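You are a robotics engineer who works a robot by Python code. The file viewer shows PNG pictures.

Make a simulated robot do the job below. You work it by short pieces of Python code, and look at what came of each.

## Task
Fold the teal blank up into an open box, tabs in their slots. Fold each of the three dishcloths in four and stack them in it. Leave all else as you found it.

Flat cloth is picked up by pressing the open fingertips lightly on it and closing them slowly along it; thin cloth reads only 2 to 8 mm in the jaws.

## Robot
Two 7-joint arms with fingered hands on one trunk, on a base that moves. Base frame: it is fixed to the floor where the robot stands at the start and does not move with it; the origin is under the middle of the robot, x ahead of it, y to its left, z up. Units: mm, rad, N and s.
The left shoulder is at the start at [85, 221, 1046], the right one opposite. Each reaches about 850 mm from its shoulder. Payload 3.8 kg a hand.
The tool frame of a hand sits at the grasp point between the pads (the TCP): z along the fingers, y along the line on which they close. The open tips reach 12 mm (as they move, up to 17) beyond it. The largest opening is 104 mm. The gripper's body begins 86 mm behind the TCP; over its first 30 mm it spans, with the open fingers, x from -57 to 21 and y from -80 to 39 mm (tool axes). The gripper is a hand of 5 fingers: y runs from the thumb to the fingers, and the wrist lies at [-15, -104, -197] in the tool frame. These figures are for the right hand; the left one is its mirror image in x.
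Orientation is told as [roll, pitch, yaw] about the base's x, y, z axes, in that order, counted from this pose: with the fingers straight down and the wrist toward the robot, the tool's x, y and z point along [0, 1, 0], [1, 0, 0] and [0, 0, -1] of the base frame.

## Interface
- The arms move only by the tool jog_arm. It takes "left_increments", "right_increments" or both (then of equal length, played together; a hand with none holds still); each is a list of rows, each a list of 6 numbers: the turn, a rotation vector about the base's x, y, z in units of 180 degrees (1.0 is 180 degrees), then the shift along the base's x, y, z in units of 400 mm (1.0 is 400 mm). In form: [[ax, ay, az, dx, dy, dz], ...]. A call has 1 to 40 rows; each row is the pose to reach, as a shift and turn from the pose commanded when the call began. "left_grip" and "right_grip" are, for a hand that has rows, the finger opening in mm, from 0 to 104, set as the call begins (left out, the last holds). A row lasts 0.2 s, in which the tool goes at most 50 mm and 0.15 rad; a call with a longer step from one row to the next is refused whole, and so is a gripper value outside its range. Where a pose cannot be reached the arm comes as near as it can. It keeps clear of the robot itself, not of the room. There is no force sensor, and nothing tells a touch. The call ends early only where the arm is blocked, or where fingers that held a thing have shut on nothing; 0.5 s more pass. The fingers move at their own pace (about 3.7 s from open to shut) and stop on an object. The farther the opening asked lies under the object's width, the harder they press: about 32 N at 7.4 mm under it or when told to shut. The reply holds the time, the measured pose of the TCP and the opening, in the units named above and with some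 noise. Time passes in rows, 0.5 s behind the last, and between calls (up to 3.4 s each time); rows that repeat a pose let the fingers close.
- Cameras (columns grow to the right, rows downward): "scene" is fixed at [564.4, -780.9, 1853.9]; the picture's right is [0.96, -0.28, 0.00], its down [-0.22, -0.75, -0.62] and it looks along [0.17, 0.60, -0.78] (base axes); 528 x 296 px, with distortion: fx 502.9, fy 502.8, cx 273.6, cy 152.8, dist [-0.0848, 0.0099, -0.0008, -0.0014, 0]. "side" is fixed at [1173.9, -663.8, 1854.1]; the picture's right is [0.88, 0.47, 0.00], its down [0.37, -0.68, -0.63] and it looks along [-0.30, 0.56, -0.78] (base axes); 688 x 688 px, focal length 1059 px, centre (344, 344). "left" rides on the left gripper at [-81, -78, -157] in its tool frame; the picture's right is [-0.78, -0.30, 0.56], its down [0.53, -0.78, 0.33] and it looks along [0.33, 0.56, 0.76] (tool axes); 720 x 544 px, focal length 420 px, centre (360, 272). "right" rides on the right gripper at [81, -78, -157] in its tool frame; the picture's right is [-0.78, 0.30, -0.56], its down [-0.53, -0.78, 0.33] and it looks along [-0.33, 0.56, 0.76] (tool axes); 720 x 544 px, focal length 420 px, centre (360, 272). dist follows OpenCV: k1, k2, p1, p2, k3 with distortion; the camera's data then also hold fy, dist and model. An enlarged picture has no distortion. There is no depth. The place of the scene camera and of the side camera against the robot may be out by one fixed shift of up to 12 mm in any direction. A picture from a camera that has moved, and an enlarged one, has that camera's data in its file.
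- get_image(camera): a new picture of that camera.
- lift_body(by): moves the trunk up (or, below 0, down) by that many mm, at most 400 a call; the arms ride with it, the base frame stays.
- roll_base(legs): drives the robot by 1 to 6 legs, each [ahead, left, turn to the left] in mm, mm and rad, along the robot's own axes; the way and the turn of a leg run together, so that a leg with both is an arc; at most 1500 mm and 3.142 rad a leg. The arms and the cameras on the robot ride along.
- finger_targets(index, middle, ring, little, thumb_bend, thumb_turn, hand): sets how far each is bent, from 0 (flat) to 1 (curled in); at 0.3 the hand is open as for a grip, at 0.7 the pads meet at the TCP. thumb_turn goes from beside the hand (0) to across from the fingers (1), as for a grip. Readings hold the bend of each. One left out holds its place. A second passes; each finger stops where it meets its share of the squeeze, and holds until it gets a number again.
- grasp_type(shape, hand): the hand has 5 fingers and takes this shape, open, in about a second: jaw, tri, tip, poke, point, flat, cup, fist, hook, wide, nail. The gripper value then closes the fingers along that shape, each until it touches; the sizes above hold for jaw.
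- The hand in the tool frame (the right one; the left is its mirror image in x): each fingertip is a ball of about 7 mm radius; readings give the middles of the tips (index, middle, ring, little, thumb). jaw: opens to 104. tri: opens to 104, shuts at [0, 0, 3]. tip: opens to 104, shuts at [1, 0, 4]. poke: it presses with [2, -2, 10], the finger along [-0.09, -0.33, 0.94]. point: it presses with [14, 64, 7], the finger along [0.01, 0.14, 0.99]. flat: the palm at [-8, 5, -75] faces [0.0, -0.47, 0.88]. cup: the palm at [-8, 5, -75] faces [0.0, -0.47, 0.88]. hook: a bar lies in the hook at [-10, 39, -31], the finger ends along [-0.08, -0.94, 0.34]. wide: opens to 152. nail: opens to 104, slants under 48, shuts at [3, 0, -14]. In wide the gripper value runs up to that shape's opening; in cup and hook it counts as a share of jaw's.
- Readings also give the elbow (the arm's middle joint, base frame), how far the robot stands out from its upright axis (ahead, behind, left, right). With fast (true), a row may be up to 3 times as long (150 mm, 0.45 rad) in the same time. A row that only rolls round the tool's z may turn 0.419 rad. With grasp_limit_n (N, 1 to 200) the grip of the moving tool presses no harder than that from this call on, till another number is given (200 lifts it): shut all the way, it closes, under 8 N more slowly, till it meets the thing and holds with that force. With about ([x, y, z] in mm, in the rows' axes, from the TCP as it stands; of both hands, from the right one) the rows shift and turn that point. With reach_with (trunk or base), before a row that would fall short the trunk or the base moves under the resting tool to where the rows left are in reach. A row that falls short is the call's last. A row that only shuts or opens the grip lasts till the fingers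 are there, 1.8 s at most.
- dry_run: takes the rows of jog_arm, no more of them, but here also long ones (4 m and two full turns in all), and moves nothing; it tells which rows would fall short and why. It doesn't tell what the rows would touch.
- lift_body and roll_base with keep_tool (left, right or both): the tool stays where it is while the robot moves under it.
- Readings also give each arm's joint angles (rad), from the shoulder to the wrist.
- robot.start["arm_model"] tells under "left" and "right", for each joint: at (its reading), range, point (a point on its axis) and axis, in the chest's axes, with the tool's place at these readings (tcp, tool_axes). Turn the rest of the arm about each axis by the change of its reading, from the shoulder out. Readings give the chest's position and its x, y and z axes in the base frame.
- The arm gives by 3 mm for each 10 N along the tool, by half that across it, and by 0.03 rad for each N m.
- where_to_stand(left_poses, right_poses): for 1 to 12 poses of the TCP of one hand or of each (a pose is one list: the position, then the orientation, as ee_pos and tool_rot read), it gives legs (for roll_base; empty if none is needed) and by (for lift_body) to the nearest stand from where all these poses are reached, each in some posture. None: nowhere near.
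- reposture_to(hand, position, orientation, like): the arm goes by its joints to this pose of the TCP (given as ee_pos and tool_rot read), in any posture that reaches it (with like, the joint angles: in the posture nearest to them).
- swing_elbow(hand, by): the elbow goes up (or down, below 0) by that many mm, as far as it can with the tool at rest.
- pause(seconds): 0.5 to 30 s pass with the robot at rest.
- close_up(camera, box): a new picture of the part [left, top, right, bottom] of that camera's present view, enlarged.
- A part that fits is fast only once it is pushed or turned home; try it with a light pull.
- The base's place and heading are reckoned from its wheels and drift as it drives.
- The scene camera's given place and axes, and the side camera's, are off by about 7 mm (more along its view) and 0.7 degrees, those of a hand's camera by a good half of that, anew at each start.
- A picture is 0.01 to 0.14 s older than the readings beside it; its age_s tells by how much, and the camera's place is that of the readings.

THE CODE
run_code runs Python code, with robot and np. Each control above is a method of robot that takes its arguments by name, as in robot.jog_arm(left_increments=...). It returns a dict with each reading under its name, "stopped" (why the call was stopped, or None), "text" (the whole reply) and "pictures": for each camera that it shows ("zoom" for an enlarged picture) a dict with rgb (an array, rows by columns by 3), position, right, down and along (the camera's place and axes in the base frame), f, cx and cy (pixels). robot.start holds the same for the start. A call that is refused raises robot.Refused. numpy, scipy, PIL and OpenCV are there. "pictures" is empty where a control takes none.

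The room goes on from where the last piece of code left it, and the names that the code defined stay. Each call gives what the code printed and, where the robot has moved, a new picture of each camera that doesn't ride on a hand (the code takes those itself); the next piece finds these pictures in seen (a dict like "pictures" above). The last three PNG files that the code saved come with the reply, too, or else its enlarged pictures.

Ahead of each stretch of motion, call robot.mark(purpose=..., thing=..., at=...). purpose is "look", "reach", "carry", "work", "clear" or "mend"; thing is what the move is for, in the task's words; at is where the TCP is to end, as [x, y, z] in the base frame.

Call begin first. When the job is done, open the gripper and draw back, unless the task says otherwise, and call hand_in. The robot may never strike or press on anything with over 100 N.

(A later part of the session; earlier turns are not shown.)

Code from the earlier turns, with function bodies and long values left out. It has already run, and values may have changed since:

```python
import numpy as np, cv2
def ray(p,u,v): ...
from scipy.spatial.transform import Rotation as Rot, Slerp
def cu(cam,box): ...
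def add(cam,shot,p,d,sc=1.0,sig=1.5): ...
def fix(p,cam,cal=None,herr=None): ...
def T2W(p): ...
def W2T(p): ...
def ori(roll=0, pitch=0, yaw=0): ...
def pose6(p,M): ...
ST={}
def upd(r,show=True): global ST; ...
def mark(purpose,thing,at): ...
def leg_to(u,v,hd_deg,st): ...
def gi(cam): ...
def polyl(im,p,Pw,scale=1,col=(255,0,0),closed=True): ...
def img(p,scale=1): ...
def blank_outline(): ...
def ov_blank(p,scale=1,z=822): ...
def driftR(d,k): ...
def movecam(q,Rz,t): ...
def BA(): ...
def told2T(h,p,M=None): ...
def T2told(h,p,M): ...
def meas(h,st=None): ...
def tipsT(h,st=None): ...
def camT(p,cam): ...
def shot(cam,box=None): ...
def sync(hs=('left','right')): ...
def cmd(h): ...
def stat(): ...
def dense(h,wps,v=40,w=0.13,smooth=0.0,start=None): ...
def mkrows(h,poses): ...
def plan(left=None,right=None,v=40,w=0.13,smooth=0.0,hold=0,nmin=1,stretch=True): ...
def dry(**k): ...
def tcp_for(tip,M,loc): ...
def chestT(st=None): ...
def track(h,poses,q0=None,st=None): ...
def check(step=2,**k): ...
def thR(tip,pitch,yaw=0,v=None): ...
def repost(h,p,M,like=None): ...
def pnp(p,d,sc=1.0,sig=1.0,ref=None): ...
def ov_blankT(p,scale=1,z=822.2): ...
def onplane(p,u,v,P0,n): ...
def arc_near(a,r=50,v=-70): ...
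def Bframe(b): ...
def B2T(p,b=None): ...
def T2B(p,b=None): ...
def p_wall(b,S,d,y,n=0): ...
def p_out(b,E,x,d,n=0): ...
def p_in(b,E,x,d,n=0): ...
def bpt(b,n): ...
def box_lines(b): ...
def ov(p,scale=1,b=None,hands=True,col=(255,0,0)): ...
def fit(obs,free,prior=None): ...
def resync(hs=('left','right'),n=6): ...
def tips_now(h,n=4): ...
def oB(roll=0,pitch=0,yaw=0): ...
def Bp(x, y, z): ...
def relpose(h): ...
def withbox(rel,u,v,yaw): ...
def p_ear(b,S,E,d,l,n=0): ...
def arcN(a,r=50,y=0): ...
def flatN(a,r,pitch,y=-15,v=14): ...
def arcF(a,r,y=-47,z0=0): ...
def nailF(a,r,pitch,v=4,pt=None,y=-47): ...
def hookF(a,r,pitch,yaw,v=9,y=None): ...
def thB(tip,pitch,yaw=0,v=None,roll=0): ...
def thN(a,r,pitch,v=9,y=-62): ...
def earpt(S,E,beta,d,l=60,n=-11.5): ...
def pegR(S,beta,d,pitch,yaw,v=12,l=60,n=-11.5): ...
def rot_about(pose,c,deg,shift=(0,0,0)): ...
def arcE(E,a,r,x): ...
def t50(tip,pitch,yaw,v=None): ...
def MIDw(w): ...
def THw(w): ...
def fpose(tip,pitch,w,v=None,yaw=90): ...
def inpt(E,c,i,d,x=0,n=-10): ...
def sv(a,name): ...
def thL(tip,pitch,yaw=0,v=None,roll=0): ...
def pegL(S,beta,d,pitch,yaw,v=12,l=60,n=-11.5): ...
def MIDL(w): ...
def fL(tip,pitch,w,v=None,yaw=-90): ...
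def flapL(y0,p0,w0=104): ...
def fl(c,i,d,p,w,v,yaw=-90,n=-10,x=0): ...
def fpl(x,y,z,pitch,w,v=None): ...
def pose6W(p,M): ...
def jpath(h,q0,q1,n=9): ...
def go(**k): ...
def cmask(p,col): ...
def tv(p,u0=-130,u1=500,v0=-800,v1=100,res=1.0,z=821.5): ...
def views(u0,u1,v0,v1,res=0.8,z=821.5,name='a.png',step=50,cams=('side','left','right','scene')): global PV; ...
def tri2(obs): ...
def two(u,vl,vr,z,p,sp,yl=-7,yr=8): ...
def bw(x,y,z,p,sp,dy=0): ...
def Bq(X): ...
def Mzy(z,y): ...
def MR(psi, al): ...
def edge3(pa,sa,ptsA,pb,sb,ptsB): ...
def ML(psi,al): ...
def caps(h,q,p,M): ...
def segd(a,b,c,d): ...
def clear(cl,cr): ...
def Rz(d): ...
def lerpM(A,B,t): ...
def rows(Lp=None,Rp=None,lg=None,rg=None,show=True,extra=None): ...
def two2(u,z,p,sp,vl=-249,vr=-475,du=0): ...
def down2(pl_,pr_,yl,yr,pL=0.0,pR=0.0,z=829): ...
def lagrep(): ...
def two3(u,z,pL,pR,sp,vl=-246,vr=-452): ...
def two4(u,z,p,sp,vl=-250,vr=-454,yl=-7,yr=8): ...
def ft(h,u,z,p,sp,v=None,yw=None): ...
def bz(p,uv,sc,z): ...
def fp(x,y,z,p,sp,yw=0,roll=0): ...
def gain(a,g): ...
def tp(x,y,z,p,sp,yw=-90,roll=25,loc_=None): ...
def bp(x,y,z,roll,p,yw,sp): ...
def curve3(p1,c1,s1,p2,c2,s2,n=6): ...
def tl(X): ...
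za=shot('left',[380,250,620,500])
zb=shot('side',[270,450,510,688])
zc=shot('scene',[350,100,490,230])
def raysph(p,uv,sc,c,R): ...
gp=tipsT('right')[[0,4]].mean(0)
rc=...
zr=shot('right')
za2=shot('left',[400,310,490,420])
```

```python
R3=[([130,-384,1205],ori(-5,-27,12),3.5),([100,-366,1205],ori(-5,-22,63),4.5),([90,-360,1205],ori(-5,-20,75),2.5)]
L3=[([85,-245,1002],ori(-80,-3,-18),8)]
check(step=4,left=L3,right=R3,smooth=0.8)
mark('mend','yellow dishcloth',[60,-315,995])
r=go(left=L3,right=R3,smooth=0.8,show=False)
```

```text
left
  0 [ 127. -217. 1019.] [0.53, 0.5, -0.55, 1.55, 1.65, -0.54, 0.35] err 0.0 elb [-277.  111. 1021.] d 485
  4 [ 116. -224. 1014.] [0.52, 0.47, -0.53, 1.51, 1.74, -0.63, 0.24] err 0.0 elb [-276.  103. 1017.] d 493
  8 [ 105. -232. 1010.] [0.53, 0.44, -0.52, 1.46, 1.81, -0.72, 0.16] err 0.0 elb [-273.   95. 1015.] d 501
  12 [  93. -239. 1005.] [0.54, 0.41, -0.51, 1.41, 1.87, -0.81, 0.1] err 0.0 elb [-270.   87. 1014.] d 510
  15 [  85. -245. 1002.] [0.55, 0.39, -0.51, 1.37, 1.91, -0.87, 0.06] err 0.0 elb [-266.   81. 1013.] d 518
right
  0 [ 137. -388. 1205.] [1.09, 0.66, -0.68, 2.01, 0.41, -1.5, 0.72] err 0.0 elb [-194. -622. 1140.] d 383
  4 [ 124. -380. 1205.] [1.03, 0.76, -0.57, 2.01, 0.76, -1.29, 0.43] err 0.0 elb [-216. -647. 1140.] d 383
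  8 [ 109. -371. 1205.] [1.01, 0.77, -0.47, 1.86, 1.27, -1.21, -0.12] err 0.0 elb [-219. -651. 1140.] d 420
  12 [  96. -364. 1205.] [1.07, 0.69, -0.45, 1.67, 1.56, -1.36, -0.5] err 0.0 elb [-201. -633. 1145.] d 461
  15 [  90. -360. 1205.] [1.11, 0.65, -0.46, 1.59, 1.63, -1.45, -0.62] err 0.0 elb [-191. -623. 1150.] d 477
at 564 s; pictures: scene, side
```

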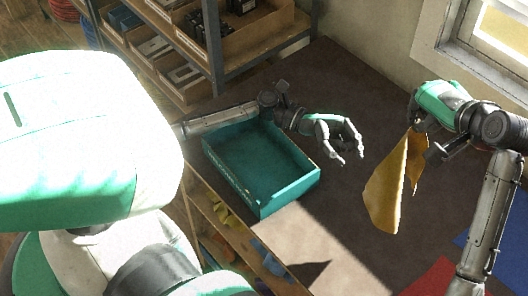

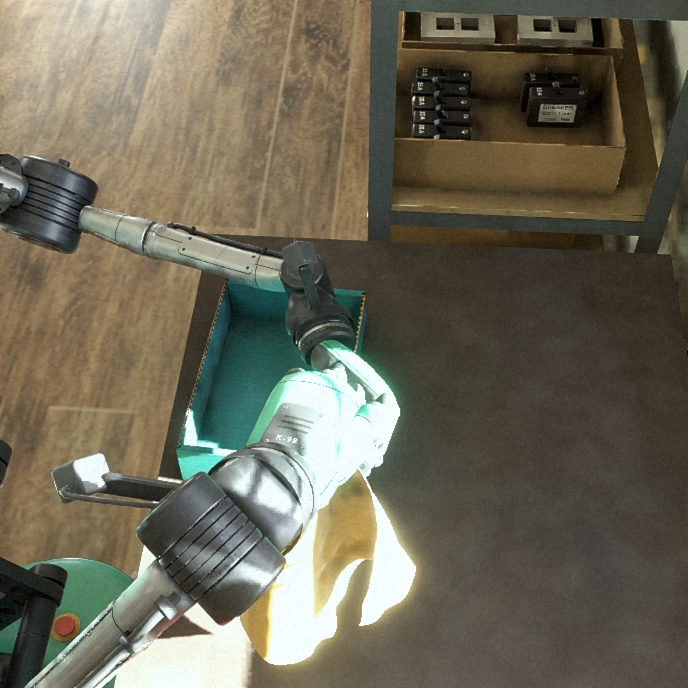

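```python
za=shot('left'); zb=shot('side',[170,420,438,688]); zc=shot('scene',[290,100,450,240]); zr=shot('right')
sv(np.hstack([img(za,1.2),img(zr,1.2)]),'a.png'); sv(img(zb,1.3),'b.png'); sv(img(zc,2),'c.png')
```

```text
at 565 s; pictures: a.png, b.png, c.png
```

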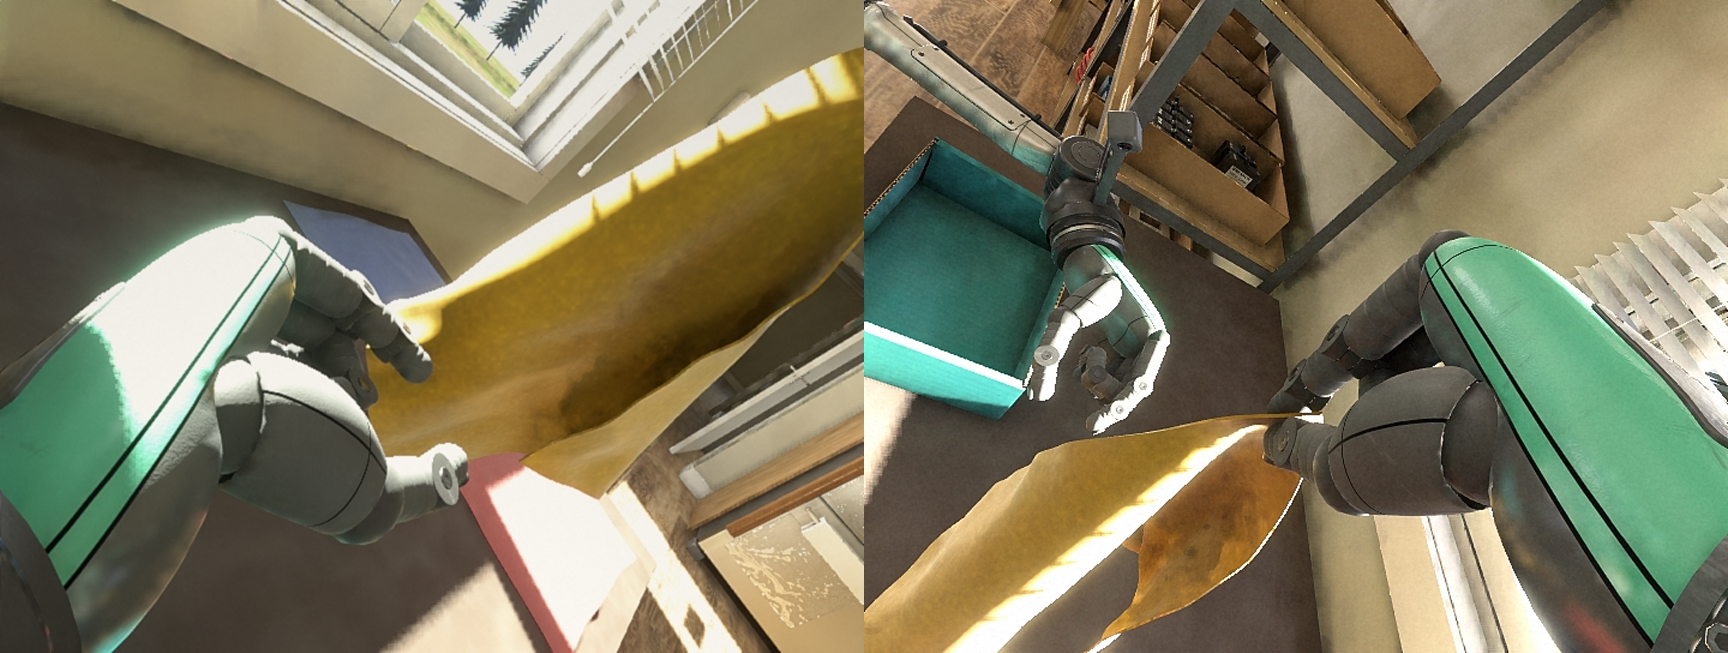

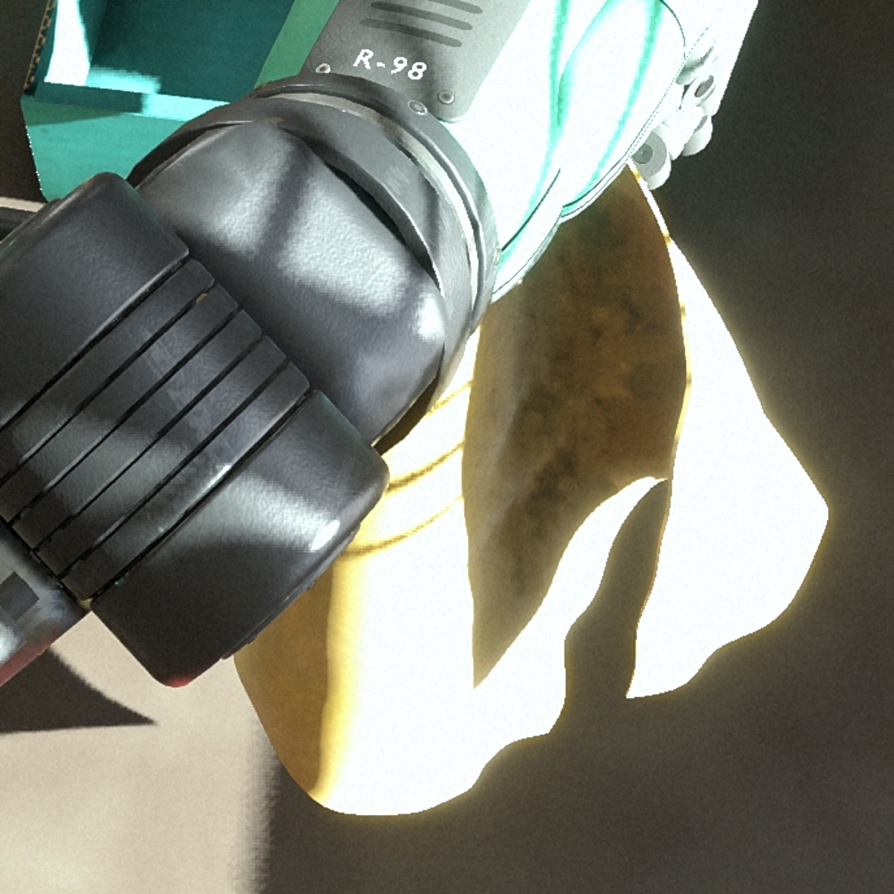

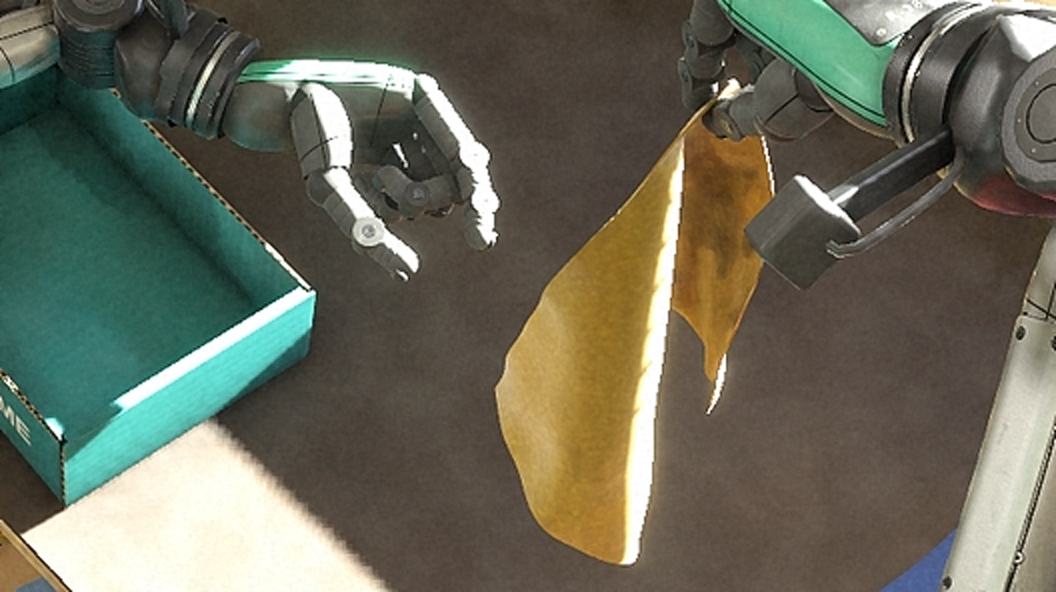

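```python
za=shot('left',[390,250,640,440]); zc=shot('scene',[350,160,420,240])
sv(img(za,1.4),'a.png'); sv(img(zc,2),'b.png')
```

```text
at 566 s; pictures: a.png, b.png
```

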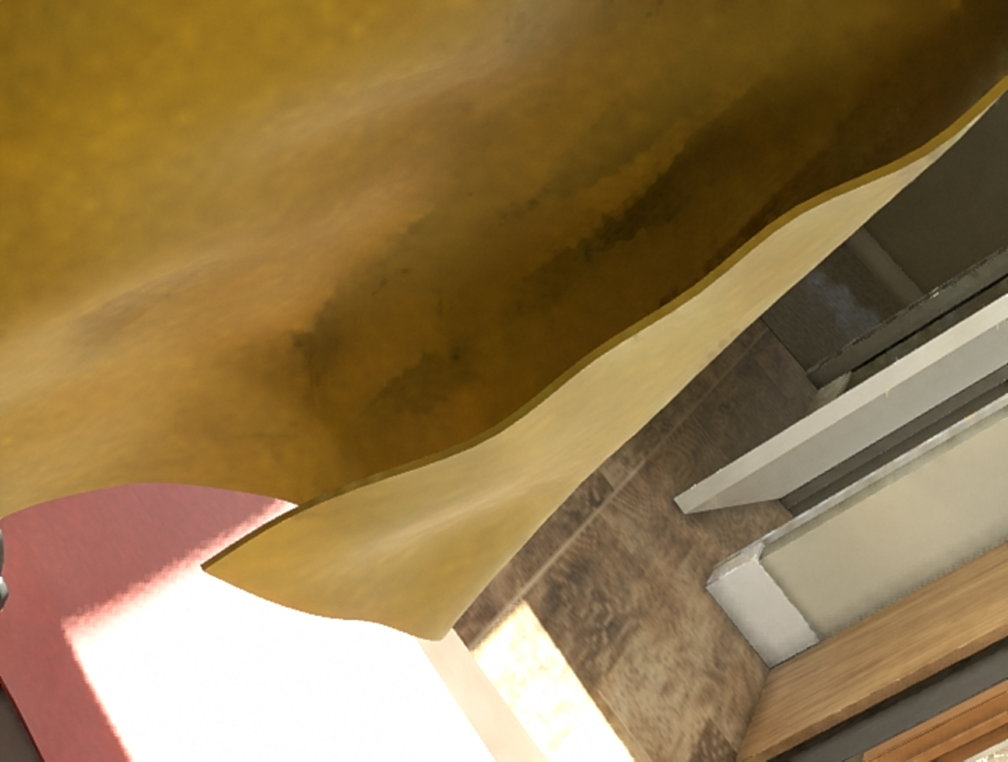

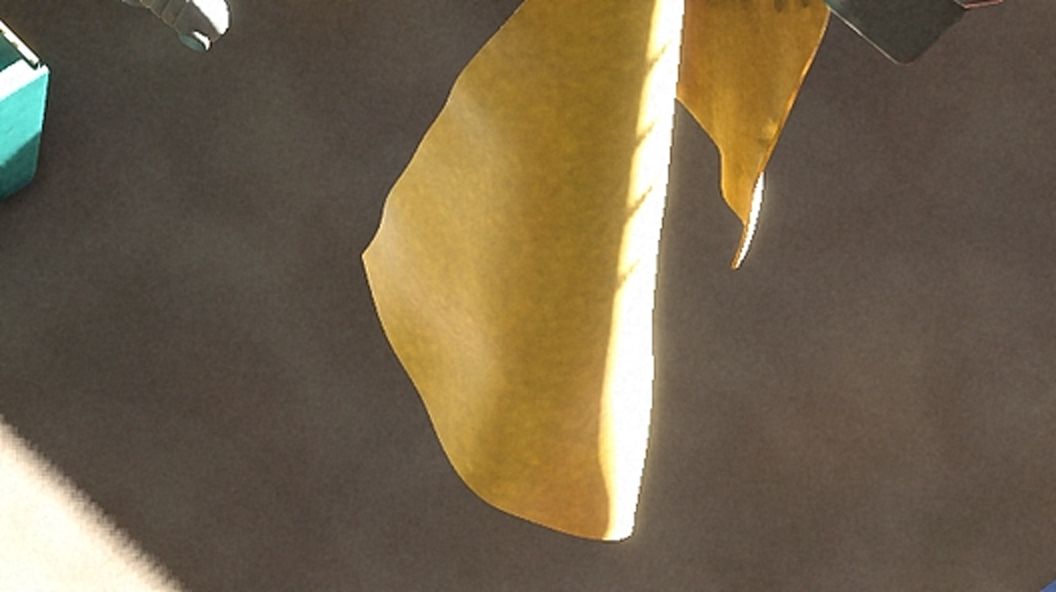

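```python
print('A',tri2([(za,(203,568),1.4),(zc,(362,257),2)]))
print('free'); curve3(za,[(297,507),(400,472),(500,430),(600,352)],1.4,zc,[(362,257),(380,228),(386,198),(415,150),(445,105),(460,72),(523,0)],2)
print('bottom'); curve3(za,[(260,597),(320,615),(380,624),(437,640)],1.4,zc,[(362,257),(385,335),(420,400),(450,460),(480,495),(540,522)],2)
```

```text
A (array([  47.5, -321.7,  985.6]), [0.8, 0.8])
free
   [297. 507.] (array([  47.8, -324.2, 1003. ]), [0.0, 0.0])
   [400. 472.] (array([  44. , -326.3, 1018.2]), [0.0, 0.0])
   [500. 430.] (array([  41.3, -328.8, 1032.8]), [0.1, 0.1])
   [600. 352.] (array([  42.3, -331.6, 1049.7]), [0.1, 0.1])
bottom
   [260. 597.] (array([  40.3, -331.1,  986.5]), [0.0, 0.0])
   [320. 615.] (array([  33.1, -341.3,  988.2]), [0.0, 0.0])
   [380. 624.] (array([  26.8, -352.8,  990.6]), [0.0, 0.0])
   [437. 640.] (array([  18.1, -378.4,  986.4]), [0.0, 0.0])
at 566 s; pictures: none, as the robot has not moved
```

```python
G=np.array([39.5,-334,1000.]); Mg=ori(-88,0,-28); zt=Mg[:,2]; print(zt)
path=[(G-42*zt,Mg,12),(G-4*zt,Mg,8)]
check(step=3,left=path,smooth=0.5)
r=go(left=path,smooth=0.5,show=False)
za=shot('left',[250,230,550,460]); zc=shot('scene',[330,150,420,240])
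sv(img(za,1.4),'a.png'); sv(img(zc,2),'b.png')
```

```text
[-0.5 -0.9 -0. ]
left
  0 [  80. -255. 1002.] [0.56, 0.37, -0.53, 1.34, 1.94, -0.89, 0.04] err 0.0 elb [-262.   75. 1015.] d 523
  3 [  65. -286. 1002.] [0.59, 0.29, -0.56, 1.25, 1.99, -0.98, 0.02] err 0.0 elb [-251.   52. 1014.] d 538
  6 [  52. -310. 1001.] [0.59, 0.24, -0.58, 1.24, 1.99, -0.98, 0.03] err 0.0 elb [-251.   39. 1011.] d 539
  9 [  41. -330. 1000.] [0.57, 0.23, -0.61, 1.28, 1.97, -0.93, 0.05] err 0.0 elb [-256.   34. 1006.] d 533
at 569 s; pictures: scene, side, a.png, b.png
```

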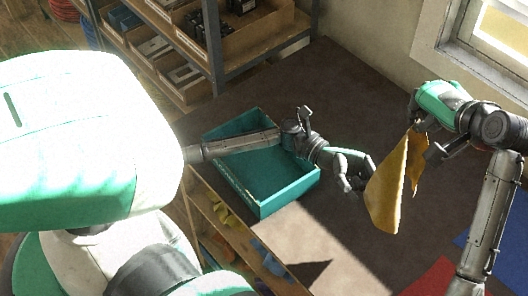

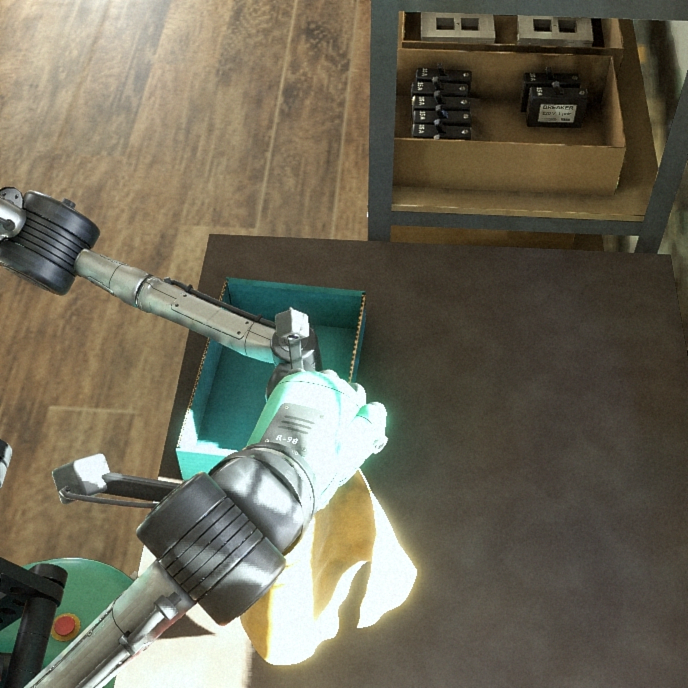

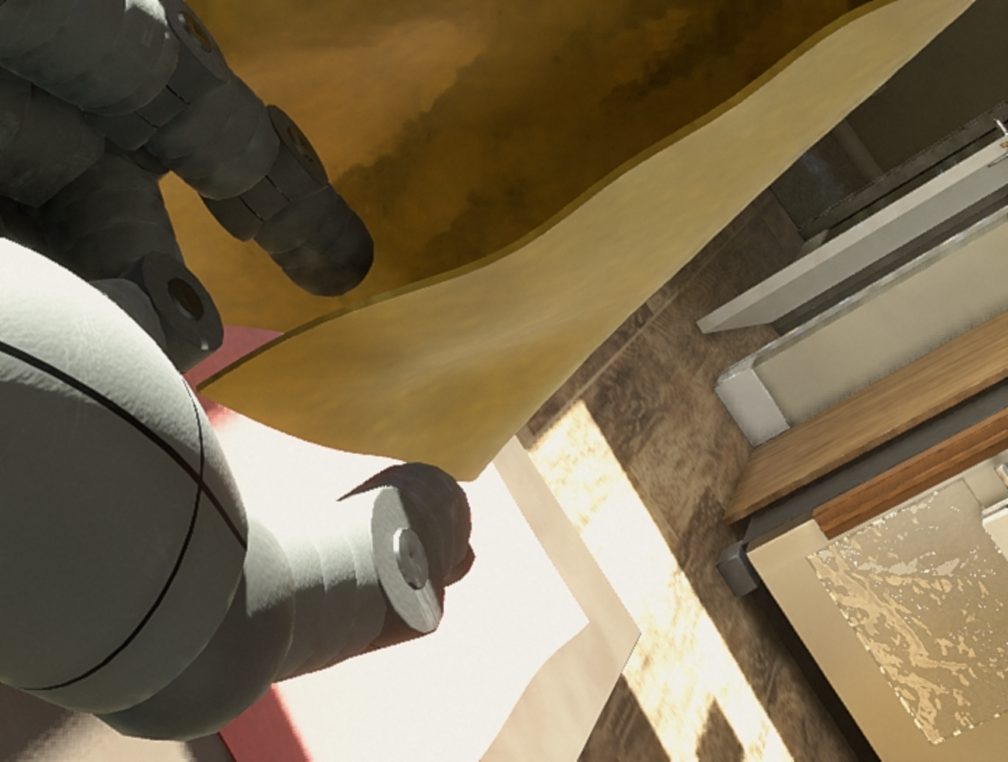

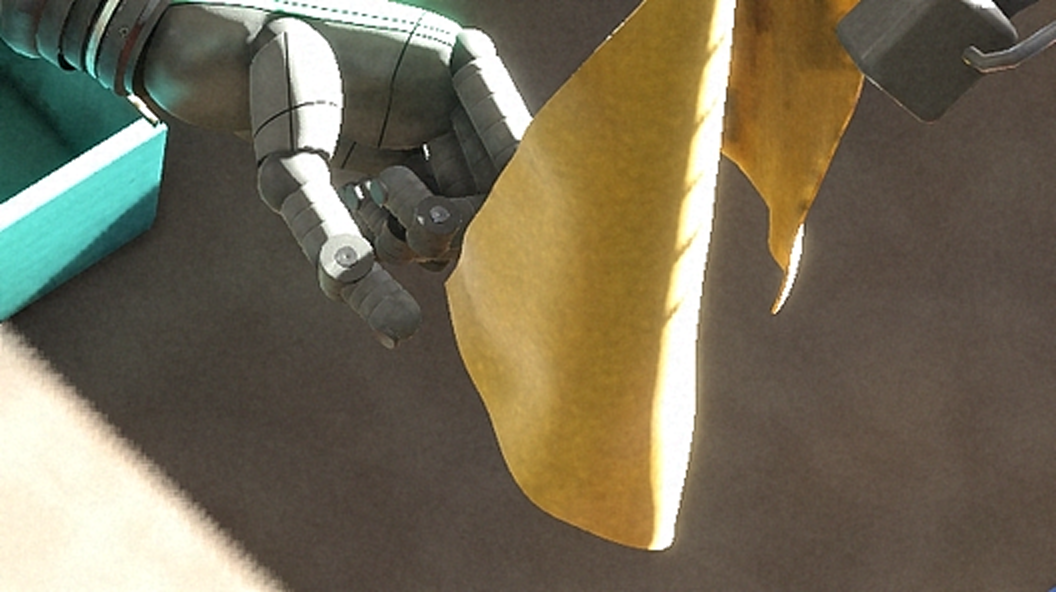

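```python
p,M=meas('left'); X,e=tri2([(za,(198,390),1.4),(zc,(445,282),2)]); print(X,e,((X-p)@M).round(1))
p,M=cmd('left'); q=p+M@np.array([0,0,2.])
try: r=rows(Lp=[(q,M)]*5,lg=0,show=False)
except Exception as e: print(e)
print(ST['left_width'],ST['left_bend'])
# swing: keep the distance between the grips under 205 mm
Lp=[];Rp=[]; l0=cmd('left')[0]; r0=cmd('right')[0]; print('dist',np.linalg.norm(l0-r0))
from scipy.spatial.transform import Slerp
SL=Slerp([0,1],Rot.from_matrix([cmd('left')[1],ori(-12,-10,0)])); SR=Slerp([0,1],Rot.from_matrix([cmd('right')[1],ori(12,-10,0)]))
c0=(l0+r0)/2; c1=np.array([0,-348,1100.]); d0=(l0-r0); n0=np.linalg.norm(d0); d0=d0/n0; d1=np.array([0,1.,0]); om=np.arccos(d0@d1)
for s in np.linspace(0,1,21)[1:]:
    t=s*s*(3-2*s); d=(np.sin((1-t)*om)*d0+np.sin(t*om)*d1)/np.sin(om); n=n0+(208-n0)*t-12*np.sin(np.pi*t); c=c0+(c1-c0)*t
    Lp.append((c+d*n/2,SL(t).as_matrix())); Rp.append((c-d*n/2,SR(t).as_matrix()))
mark('mend','yellow dishcloth',Lp[-1][0])
r=rows(Lp=Lp,Rp=Rp)
zc=shot('scene',[260,100,480,290]); sv(img(zc,2),'a.png'); sv(np.hstack([img(shot('left')),img(shot('right'))]),'b.png')
```

```text
[  50.1 -318.6  986.1] [0.5, 0.5] [ 15.3   2.4 -13.9]
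0.0 [0.67, 0.93, 0.95, 0.96, 0.69, 1.0]
dist 212.65847629070092
left T [   0.1 -243.4 1101.3] [-12.  -10.1  -0.2] lag [0.1 0.6 1.3] [ 0.  -0.1 -0.2] w 0.0 tip [0.69, 1.0, 1.0, 1.0, 0.71, 1.0] q [1.11, 0.5, -1.03, 2.22, 0.54, -1.7, 1.32] elb [-176.   98. 1126.]
right T [  -0.1 -452.3 1100.9] [ 12.1 -10.1  -0.1] lag [-0.1 -0.3  0.9] [ 0.1 -0.1 -0.1] w 0.0 tip [0.66, 1.0, 1.0, 1.0, 0.7, 1.0] q [0.5, 1.31, -0.29, 2.38, 0.99, -1.19, 0.99] elb [-348. -744. 1180.]
t 574.9 base T [-438.6 -242. ] 0.4 chest [-453.8 -244.1 1245.8] bow 3.0 [-317.0, 139.0]
at 575 s; pictures: scene, side, a.png, b.png
```

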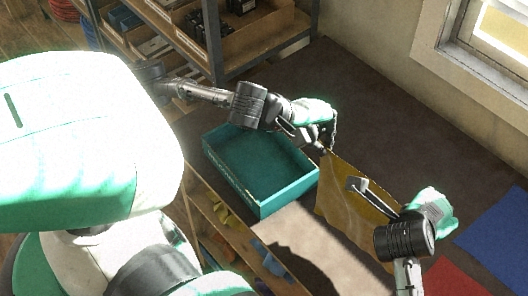

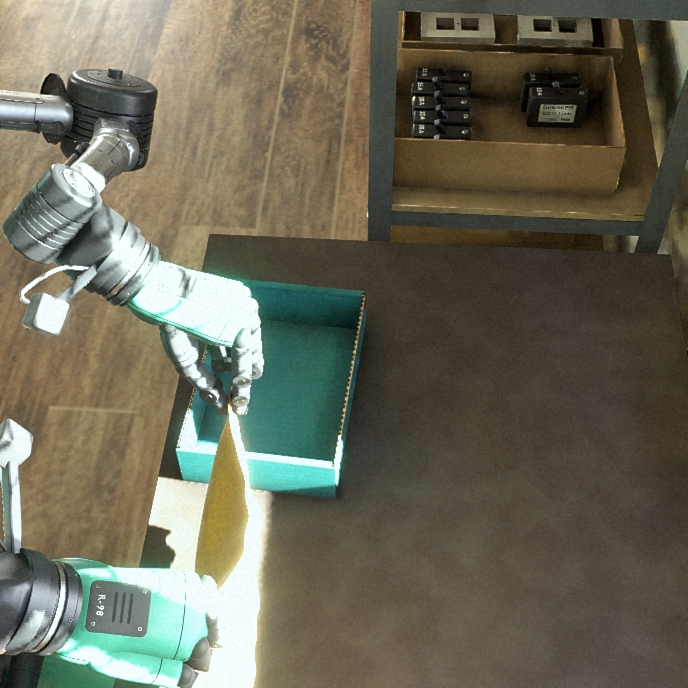

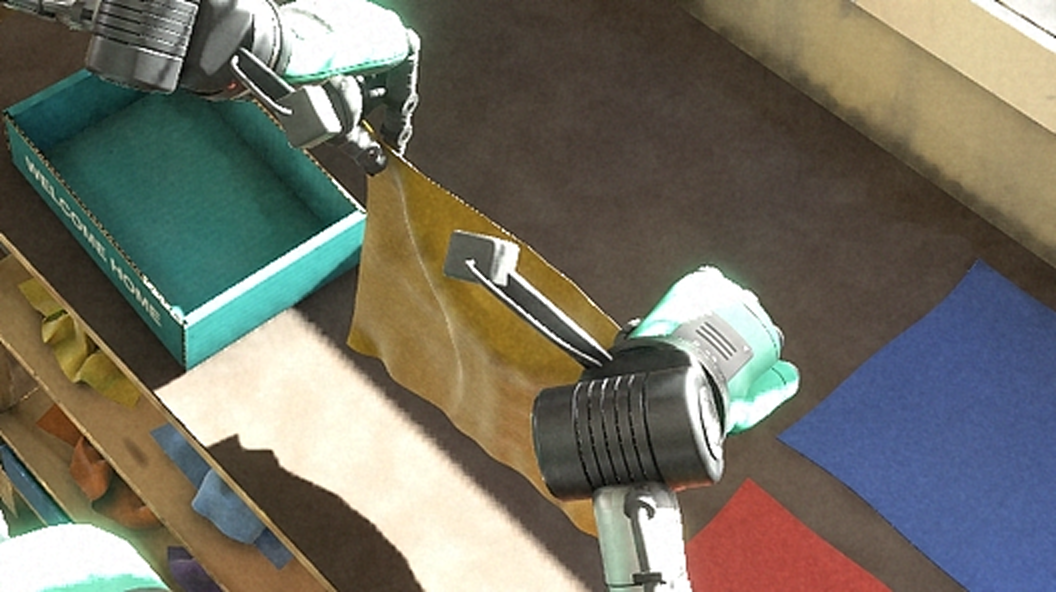

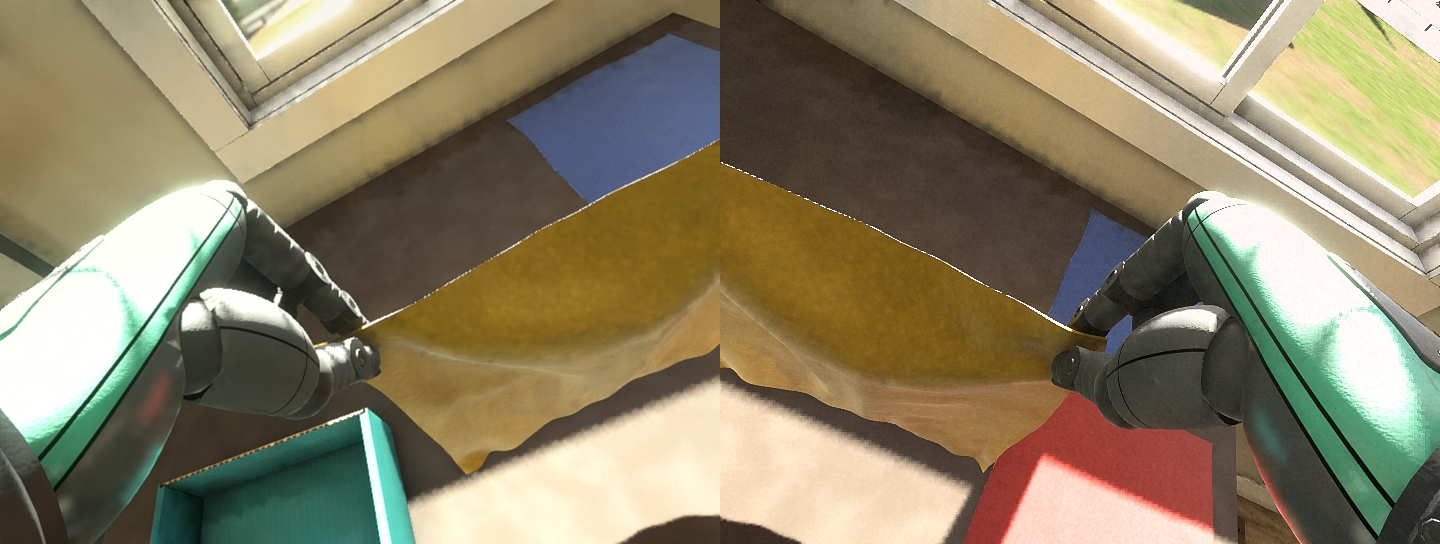

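```python
def pair(u,z,p,sp,vl=-239,vr=-457,rl=10,yl=0,yr=0,ur=None): return ([u,vl,z],ori(-rl,p,yl),sp),([u if ur is None else ur,vr,z],ori(rl,p,yr),sp)
W=[pair(8,1068,-8,12),pair(50,1022,-5,14),pair(105,975,-2,15),pair(160,935,0,14)]
Lp=[w[0] for w in W]; Rp=[w[1] for w in W]
check(step=4,left=Lp,right=Rp,smooth=0.8)
mark('work','yellow dishcloth',Lp[-1][0])
r=go(left=Lp,right=Rp,smooth=0.8,show=False)
views(-60,220,-520,-170,res=0.7)
sv(np.hstack([img(PV['left']),img(PV['right'])]),'b.png')
```

```text
left
  0 [   3. -242. 1089.] [1.1, 0.51, -1.04, 2.2, 0.53, -1.68, 1.31] err 0.0 elb [-181.  106. 1123.] d 336
  4 [  29. -239. 1045.] [1.06, 0.52, -1.08, 2.08, 0.51, -1.58, 1.27] err 0.0 elb [-187.  107. 1113.] d 366
  8 [  70. -239. 1005.] [1.04, 0.48, -1.1, 1.88, 0.52, -1.44, 1.21] err 0.0 elb [-186.   97. 1106.] d 413
  12 [ 115. -239.  968.] [1.05, 0.41, -1.12, 1.64, 0.54, -1.3, 1.12] err 0.0 elb [-179.   78. 1103.] d 466
  16 [ 160. -239.  935.] [1.07, 0.31, -1.13, 1.37, 0.57, -1.17, 1.02] err 0.0 elb [-169.   50. 1104.] d 518
right
  0 [   3. -454. 1089.] [0.48, 1.3, -0.31, 2.37, 0.96, -1.19, 0.98] err 0.0 elb [-351. -737. 1176.] d 289
  4 [  29. -457. 1045.] [0.52, 1.17, -0.44, 2.25, 0.86, -1.21, 0.9] err 0.0 elb [-332. -721. 1143.] d 323
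  8 [  70. -457. 1005.] [0.6, 1.01, -0.54, 2.05, 0.81, -1.2, 0.8] err 0.0 elb [-305. -697. 1113.] d 375
  12 [ 115. -457.  968.] [0.68, 0.86, -0.63, 1.8, 0.78, -1.16, 0.68] err 0.0 elb [-275. -668. 1094.] d 432
  16 [ 160. -457.  935.] [0.77, 0.72, -0.68, 1.54, 0.78, -1.11, 0.57] err 0.0 elb [-244. -636. 1085.] d 488
at 579 s; pictures: scene, side, a.png, b.png
```

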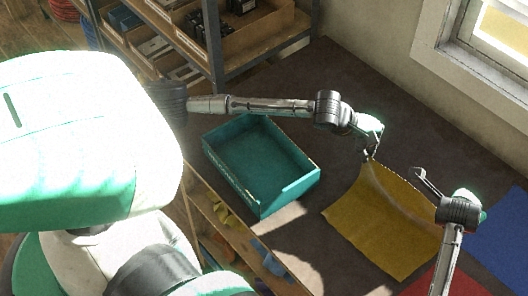

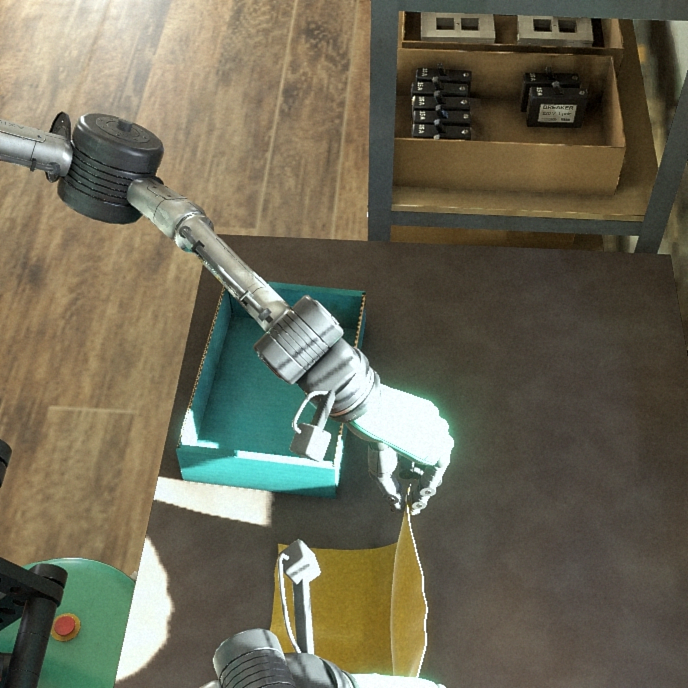

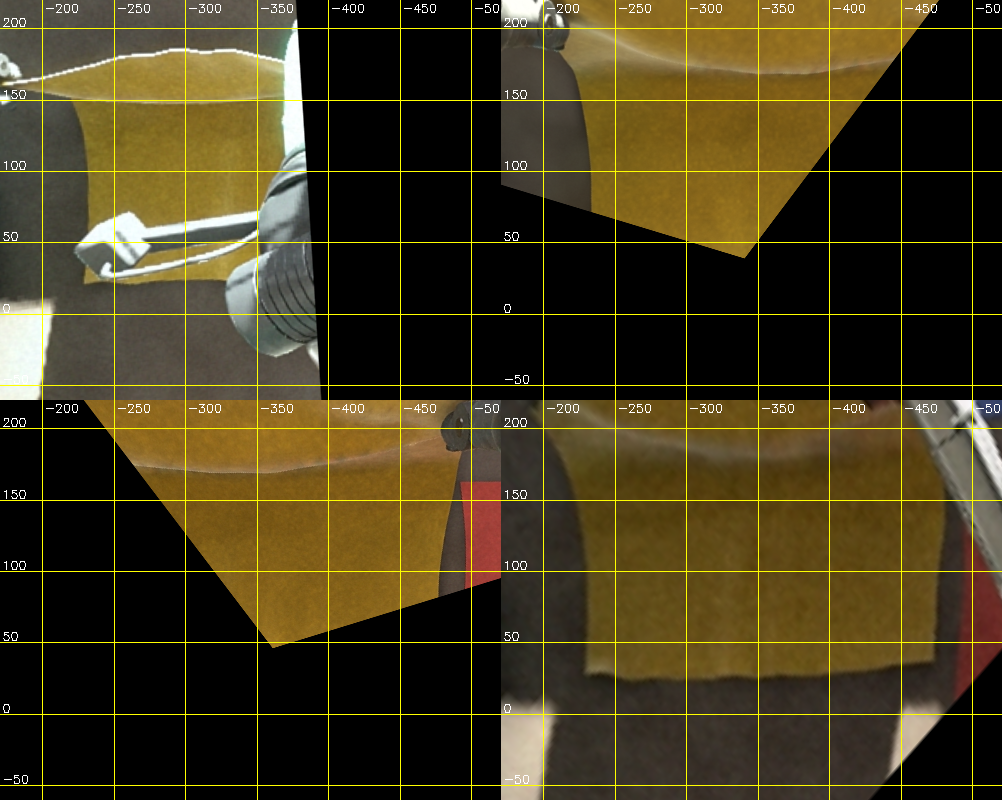

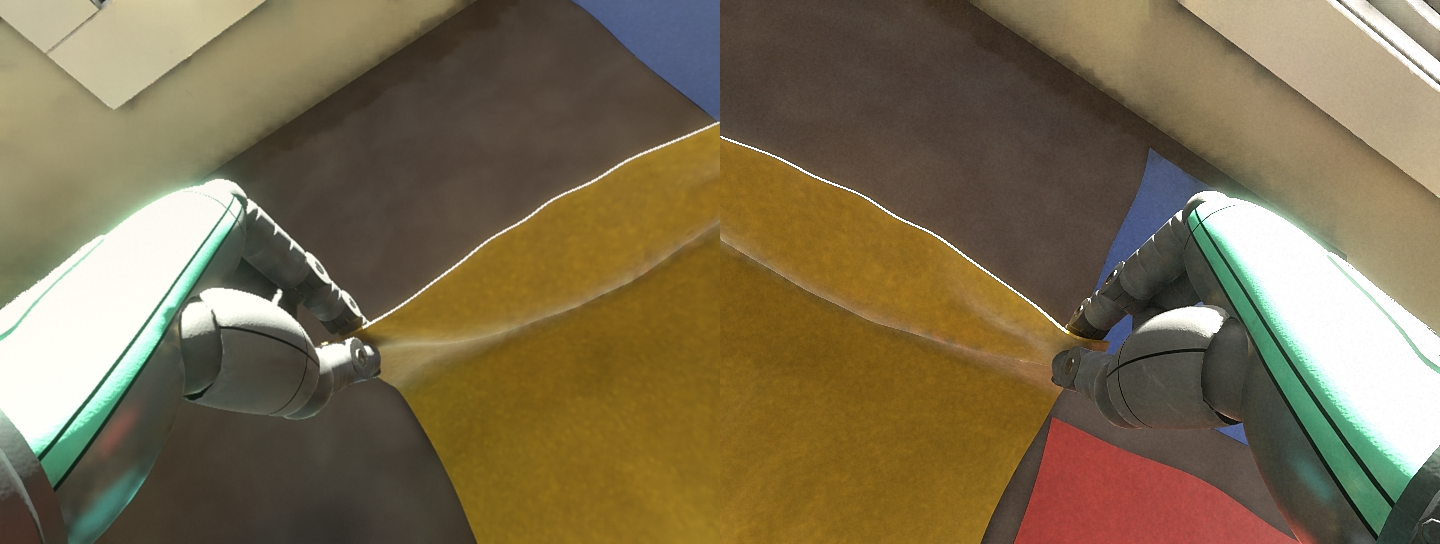

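```python
k=dict(vl=-241,vr=-462)
W=[pair(125,924,-9,14,ur=129,**k),pair(85,891,-21,13,ur=92,**k),pair(56,862,-30,10,ur=64,**k),pair(41,846,-35,7,ur=49,**k)]
Lp=[w[0] for w in W]; Rp=[w[1] for w in W]
check(step=4,left=Lp,right=Rp,smooth=0.8)
mark('work','yellow dishcloth',Lp[-1][0])
r=go(left=Lp,right=Rp,smooth=0.8,show=False)
views(-60,220,-520,-170,res=0.7)
sv(np.hstack([img(PV['left']),img(PV['right'])]),'b.png')
```

```text
left
  0 [ 147. -240.  931.] [1.03, 0.36, -1.15, 1.47, 0.49, -1.16, 1.09] err 0.0 elb [-178.   62. 1096.] d 499
  4 [ 102. -241.  905.] [0.86, 0.47, -1.22, 1.74, 0.09, -1.11, 1.33] err 0.0 elb [-216.   93. 1062.] d 447
  8 [  69. -241.  875.] [0.71, 0.51, -1.3, 1.81, -0.3, -1.07, 1.53] err 0.0 elb [-250.  104. 1037.] d 431
  12 [  46. -241.  851.] [0.61, 0.52, -1.36, 1.79, -0.61, -1.06, 1.7] err 0.0 elb [-272.  105. 1021.] d 435
  13 [  41. -241.  846.] [0.59, 0.52, -1.37, 1.78, -0.67, -1.07, 1.74] err 0.0 elb [-277.  104. 1018.] d 438
right
  0 [ 148. -459.  931.] [0.68, 0.77, -0.65, 1.64, 0.72, -1.04, 0.61] err 0.0 elb [-264. -648. 1078.] d 467
  4 [ 106. -462.  903.] [0.34, 0.89, -0.56, 1.88, 0.4, -0.77, 0.84] err 0.0 elb [-334. -676. 1064.] d 415
  8 [  75. -462.  874.] [0.03, 0.82, -0.41, 1.94, 0.01, -0.56, 0.99] err 0.0 elb [-392. -665. 1037.] d 400
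  12 [  54. -462.  851.] [-0.18, 0.65, -0.26, 1.92, -0.28, -0.36, 1.03] err 0.0 elb [-441. -630. 1007.] d 405
  13 [  49. -462.  846.] [-0.22, 0.6, -0.23, 1.91, -0.33, -0.31, 1.02] err 0.0 elb [-452. -619. 1001.] d 407
at 583 s; pictures: scene, side, a.png, b.png
```

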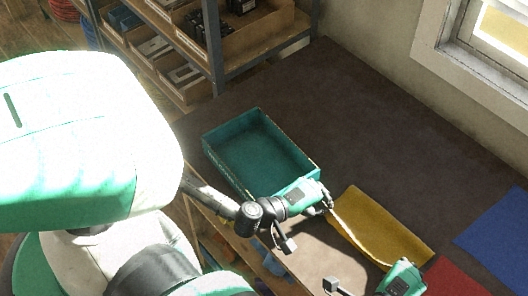

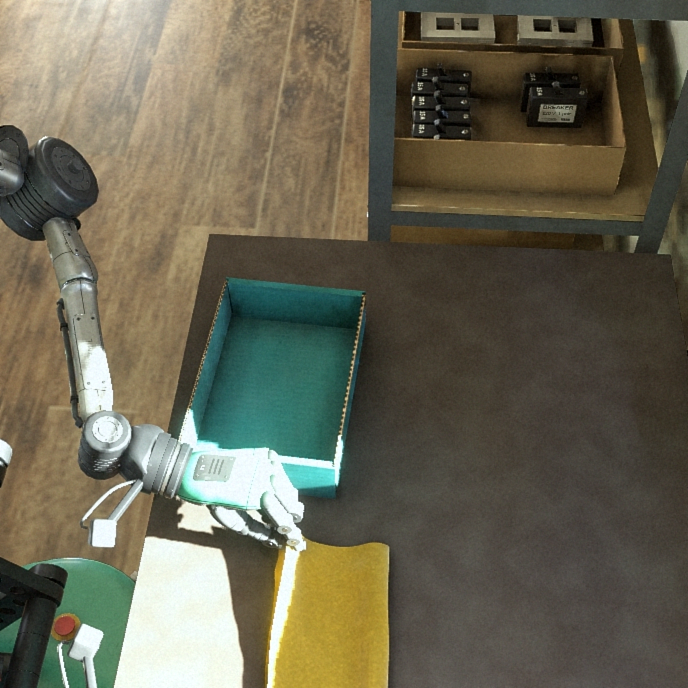

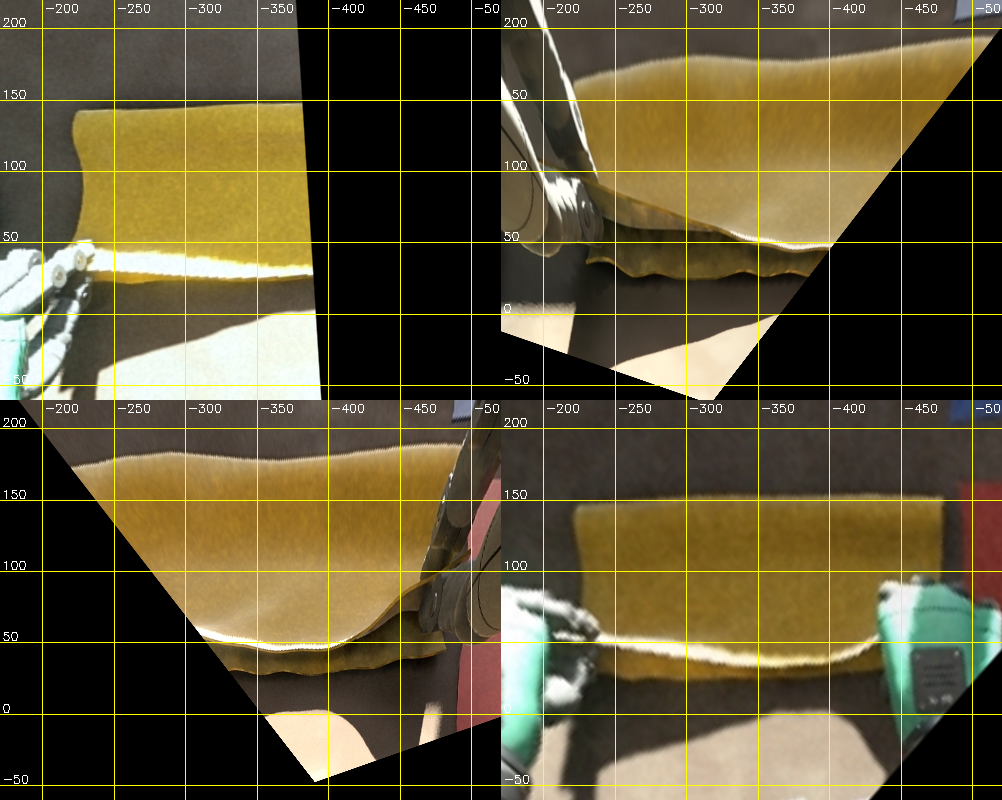

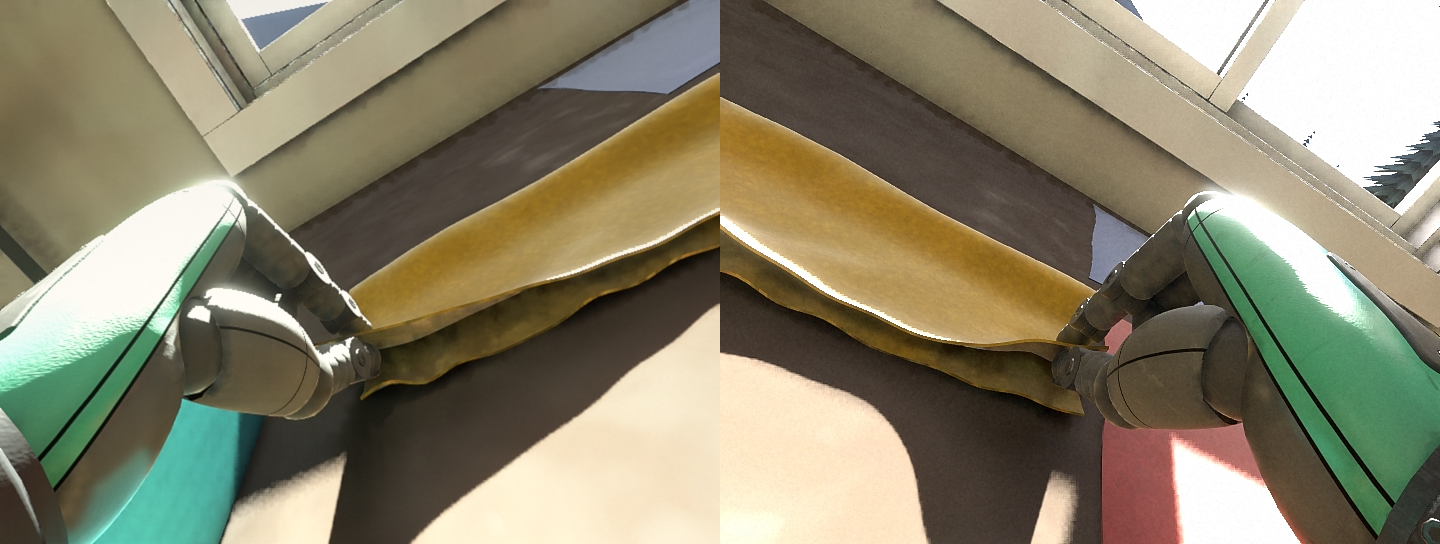

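```python
W=[pair(43,846,-34,0.7,ur=51,**k),pair(20,849,-33,9,ur=28,vl=-237,vr=-466),pair(8,875,-25,16,ur=16,vl=-240,vr=-468),pair(30,930,-8,22,ur=35,vl=-260,vr=-500,rl=3,yl=-25,yr=-10)]
Lp=[w[0] for w in W]; Rp=[w[1] for w in W]
mark('clear','yellow dishcloth',Lp[-1][0])
try: r=go(left=Lp,right=Rp,lg=20,rg=20,smooth=0.4,show=False)
except Exception as e: print(e)
views(-60,220,-520,-170,res=0.7)
sv(np.hstack([img(PV['left']),img(PV['right'])]),'b.png'); stat()
```

```text
left T [  29.8 -259.8  931.2] [ -3.   -8.2 -24.9] lag [-0.2  0.2  1.2] [-0.1 -0.2  0.1] w 21.2 tip [0.62, 0.93, 0.95, 0.97, 0.62, 1.0] q [0.98, 0.57, -1.29, 1.94, 0.46, -1.11, 0.95] elb [-204.  114. 1094.]
right T [  33.9 -499.8  930.6] [ 3.1 -7.9 -9.9] lag [-1.1  0.2  0.6] [0.1 0.1 0.1] w 20.0 tip [0.61, 0.93, 0.95, 0.96, 0.62, 1.0] q [0.21, 1.0, -0.4, 2.15, 0.39, -1.18, 0.97] elb [-358. -703. 1082.]
t 585.7 base T [-438.7 -242.1] 0.4 chest [-454.1 -244.2 1246. ] bow 3.0 [-317.0, 139.0]
at 586 s; pictures: scene, side, a.png, b.png
```

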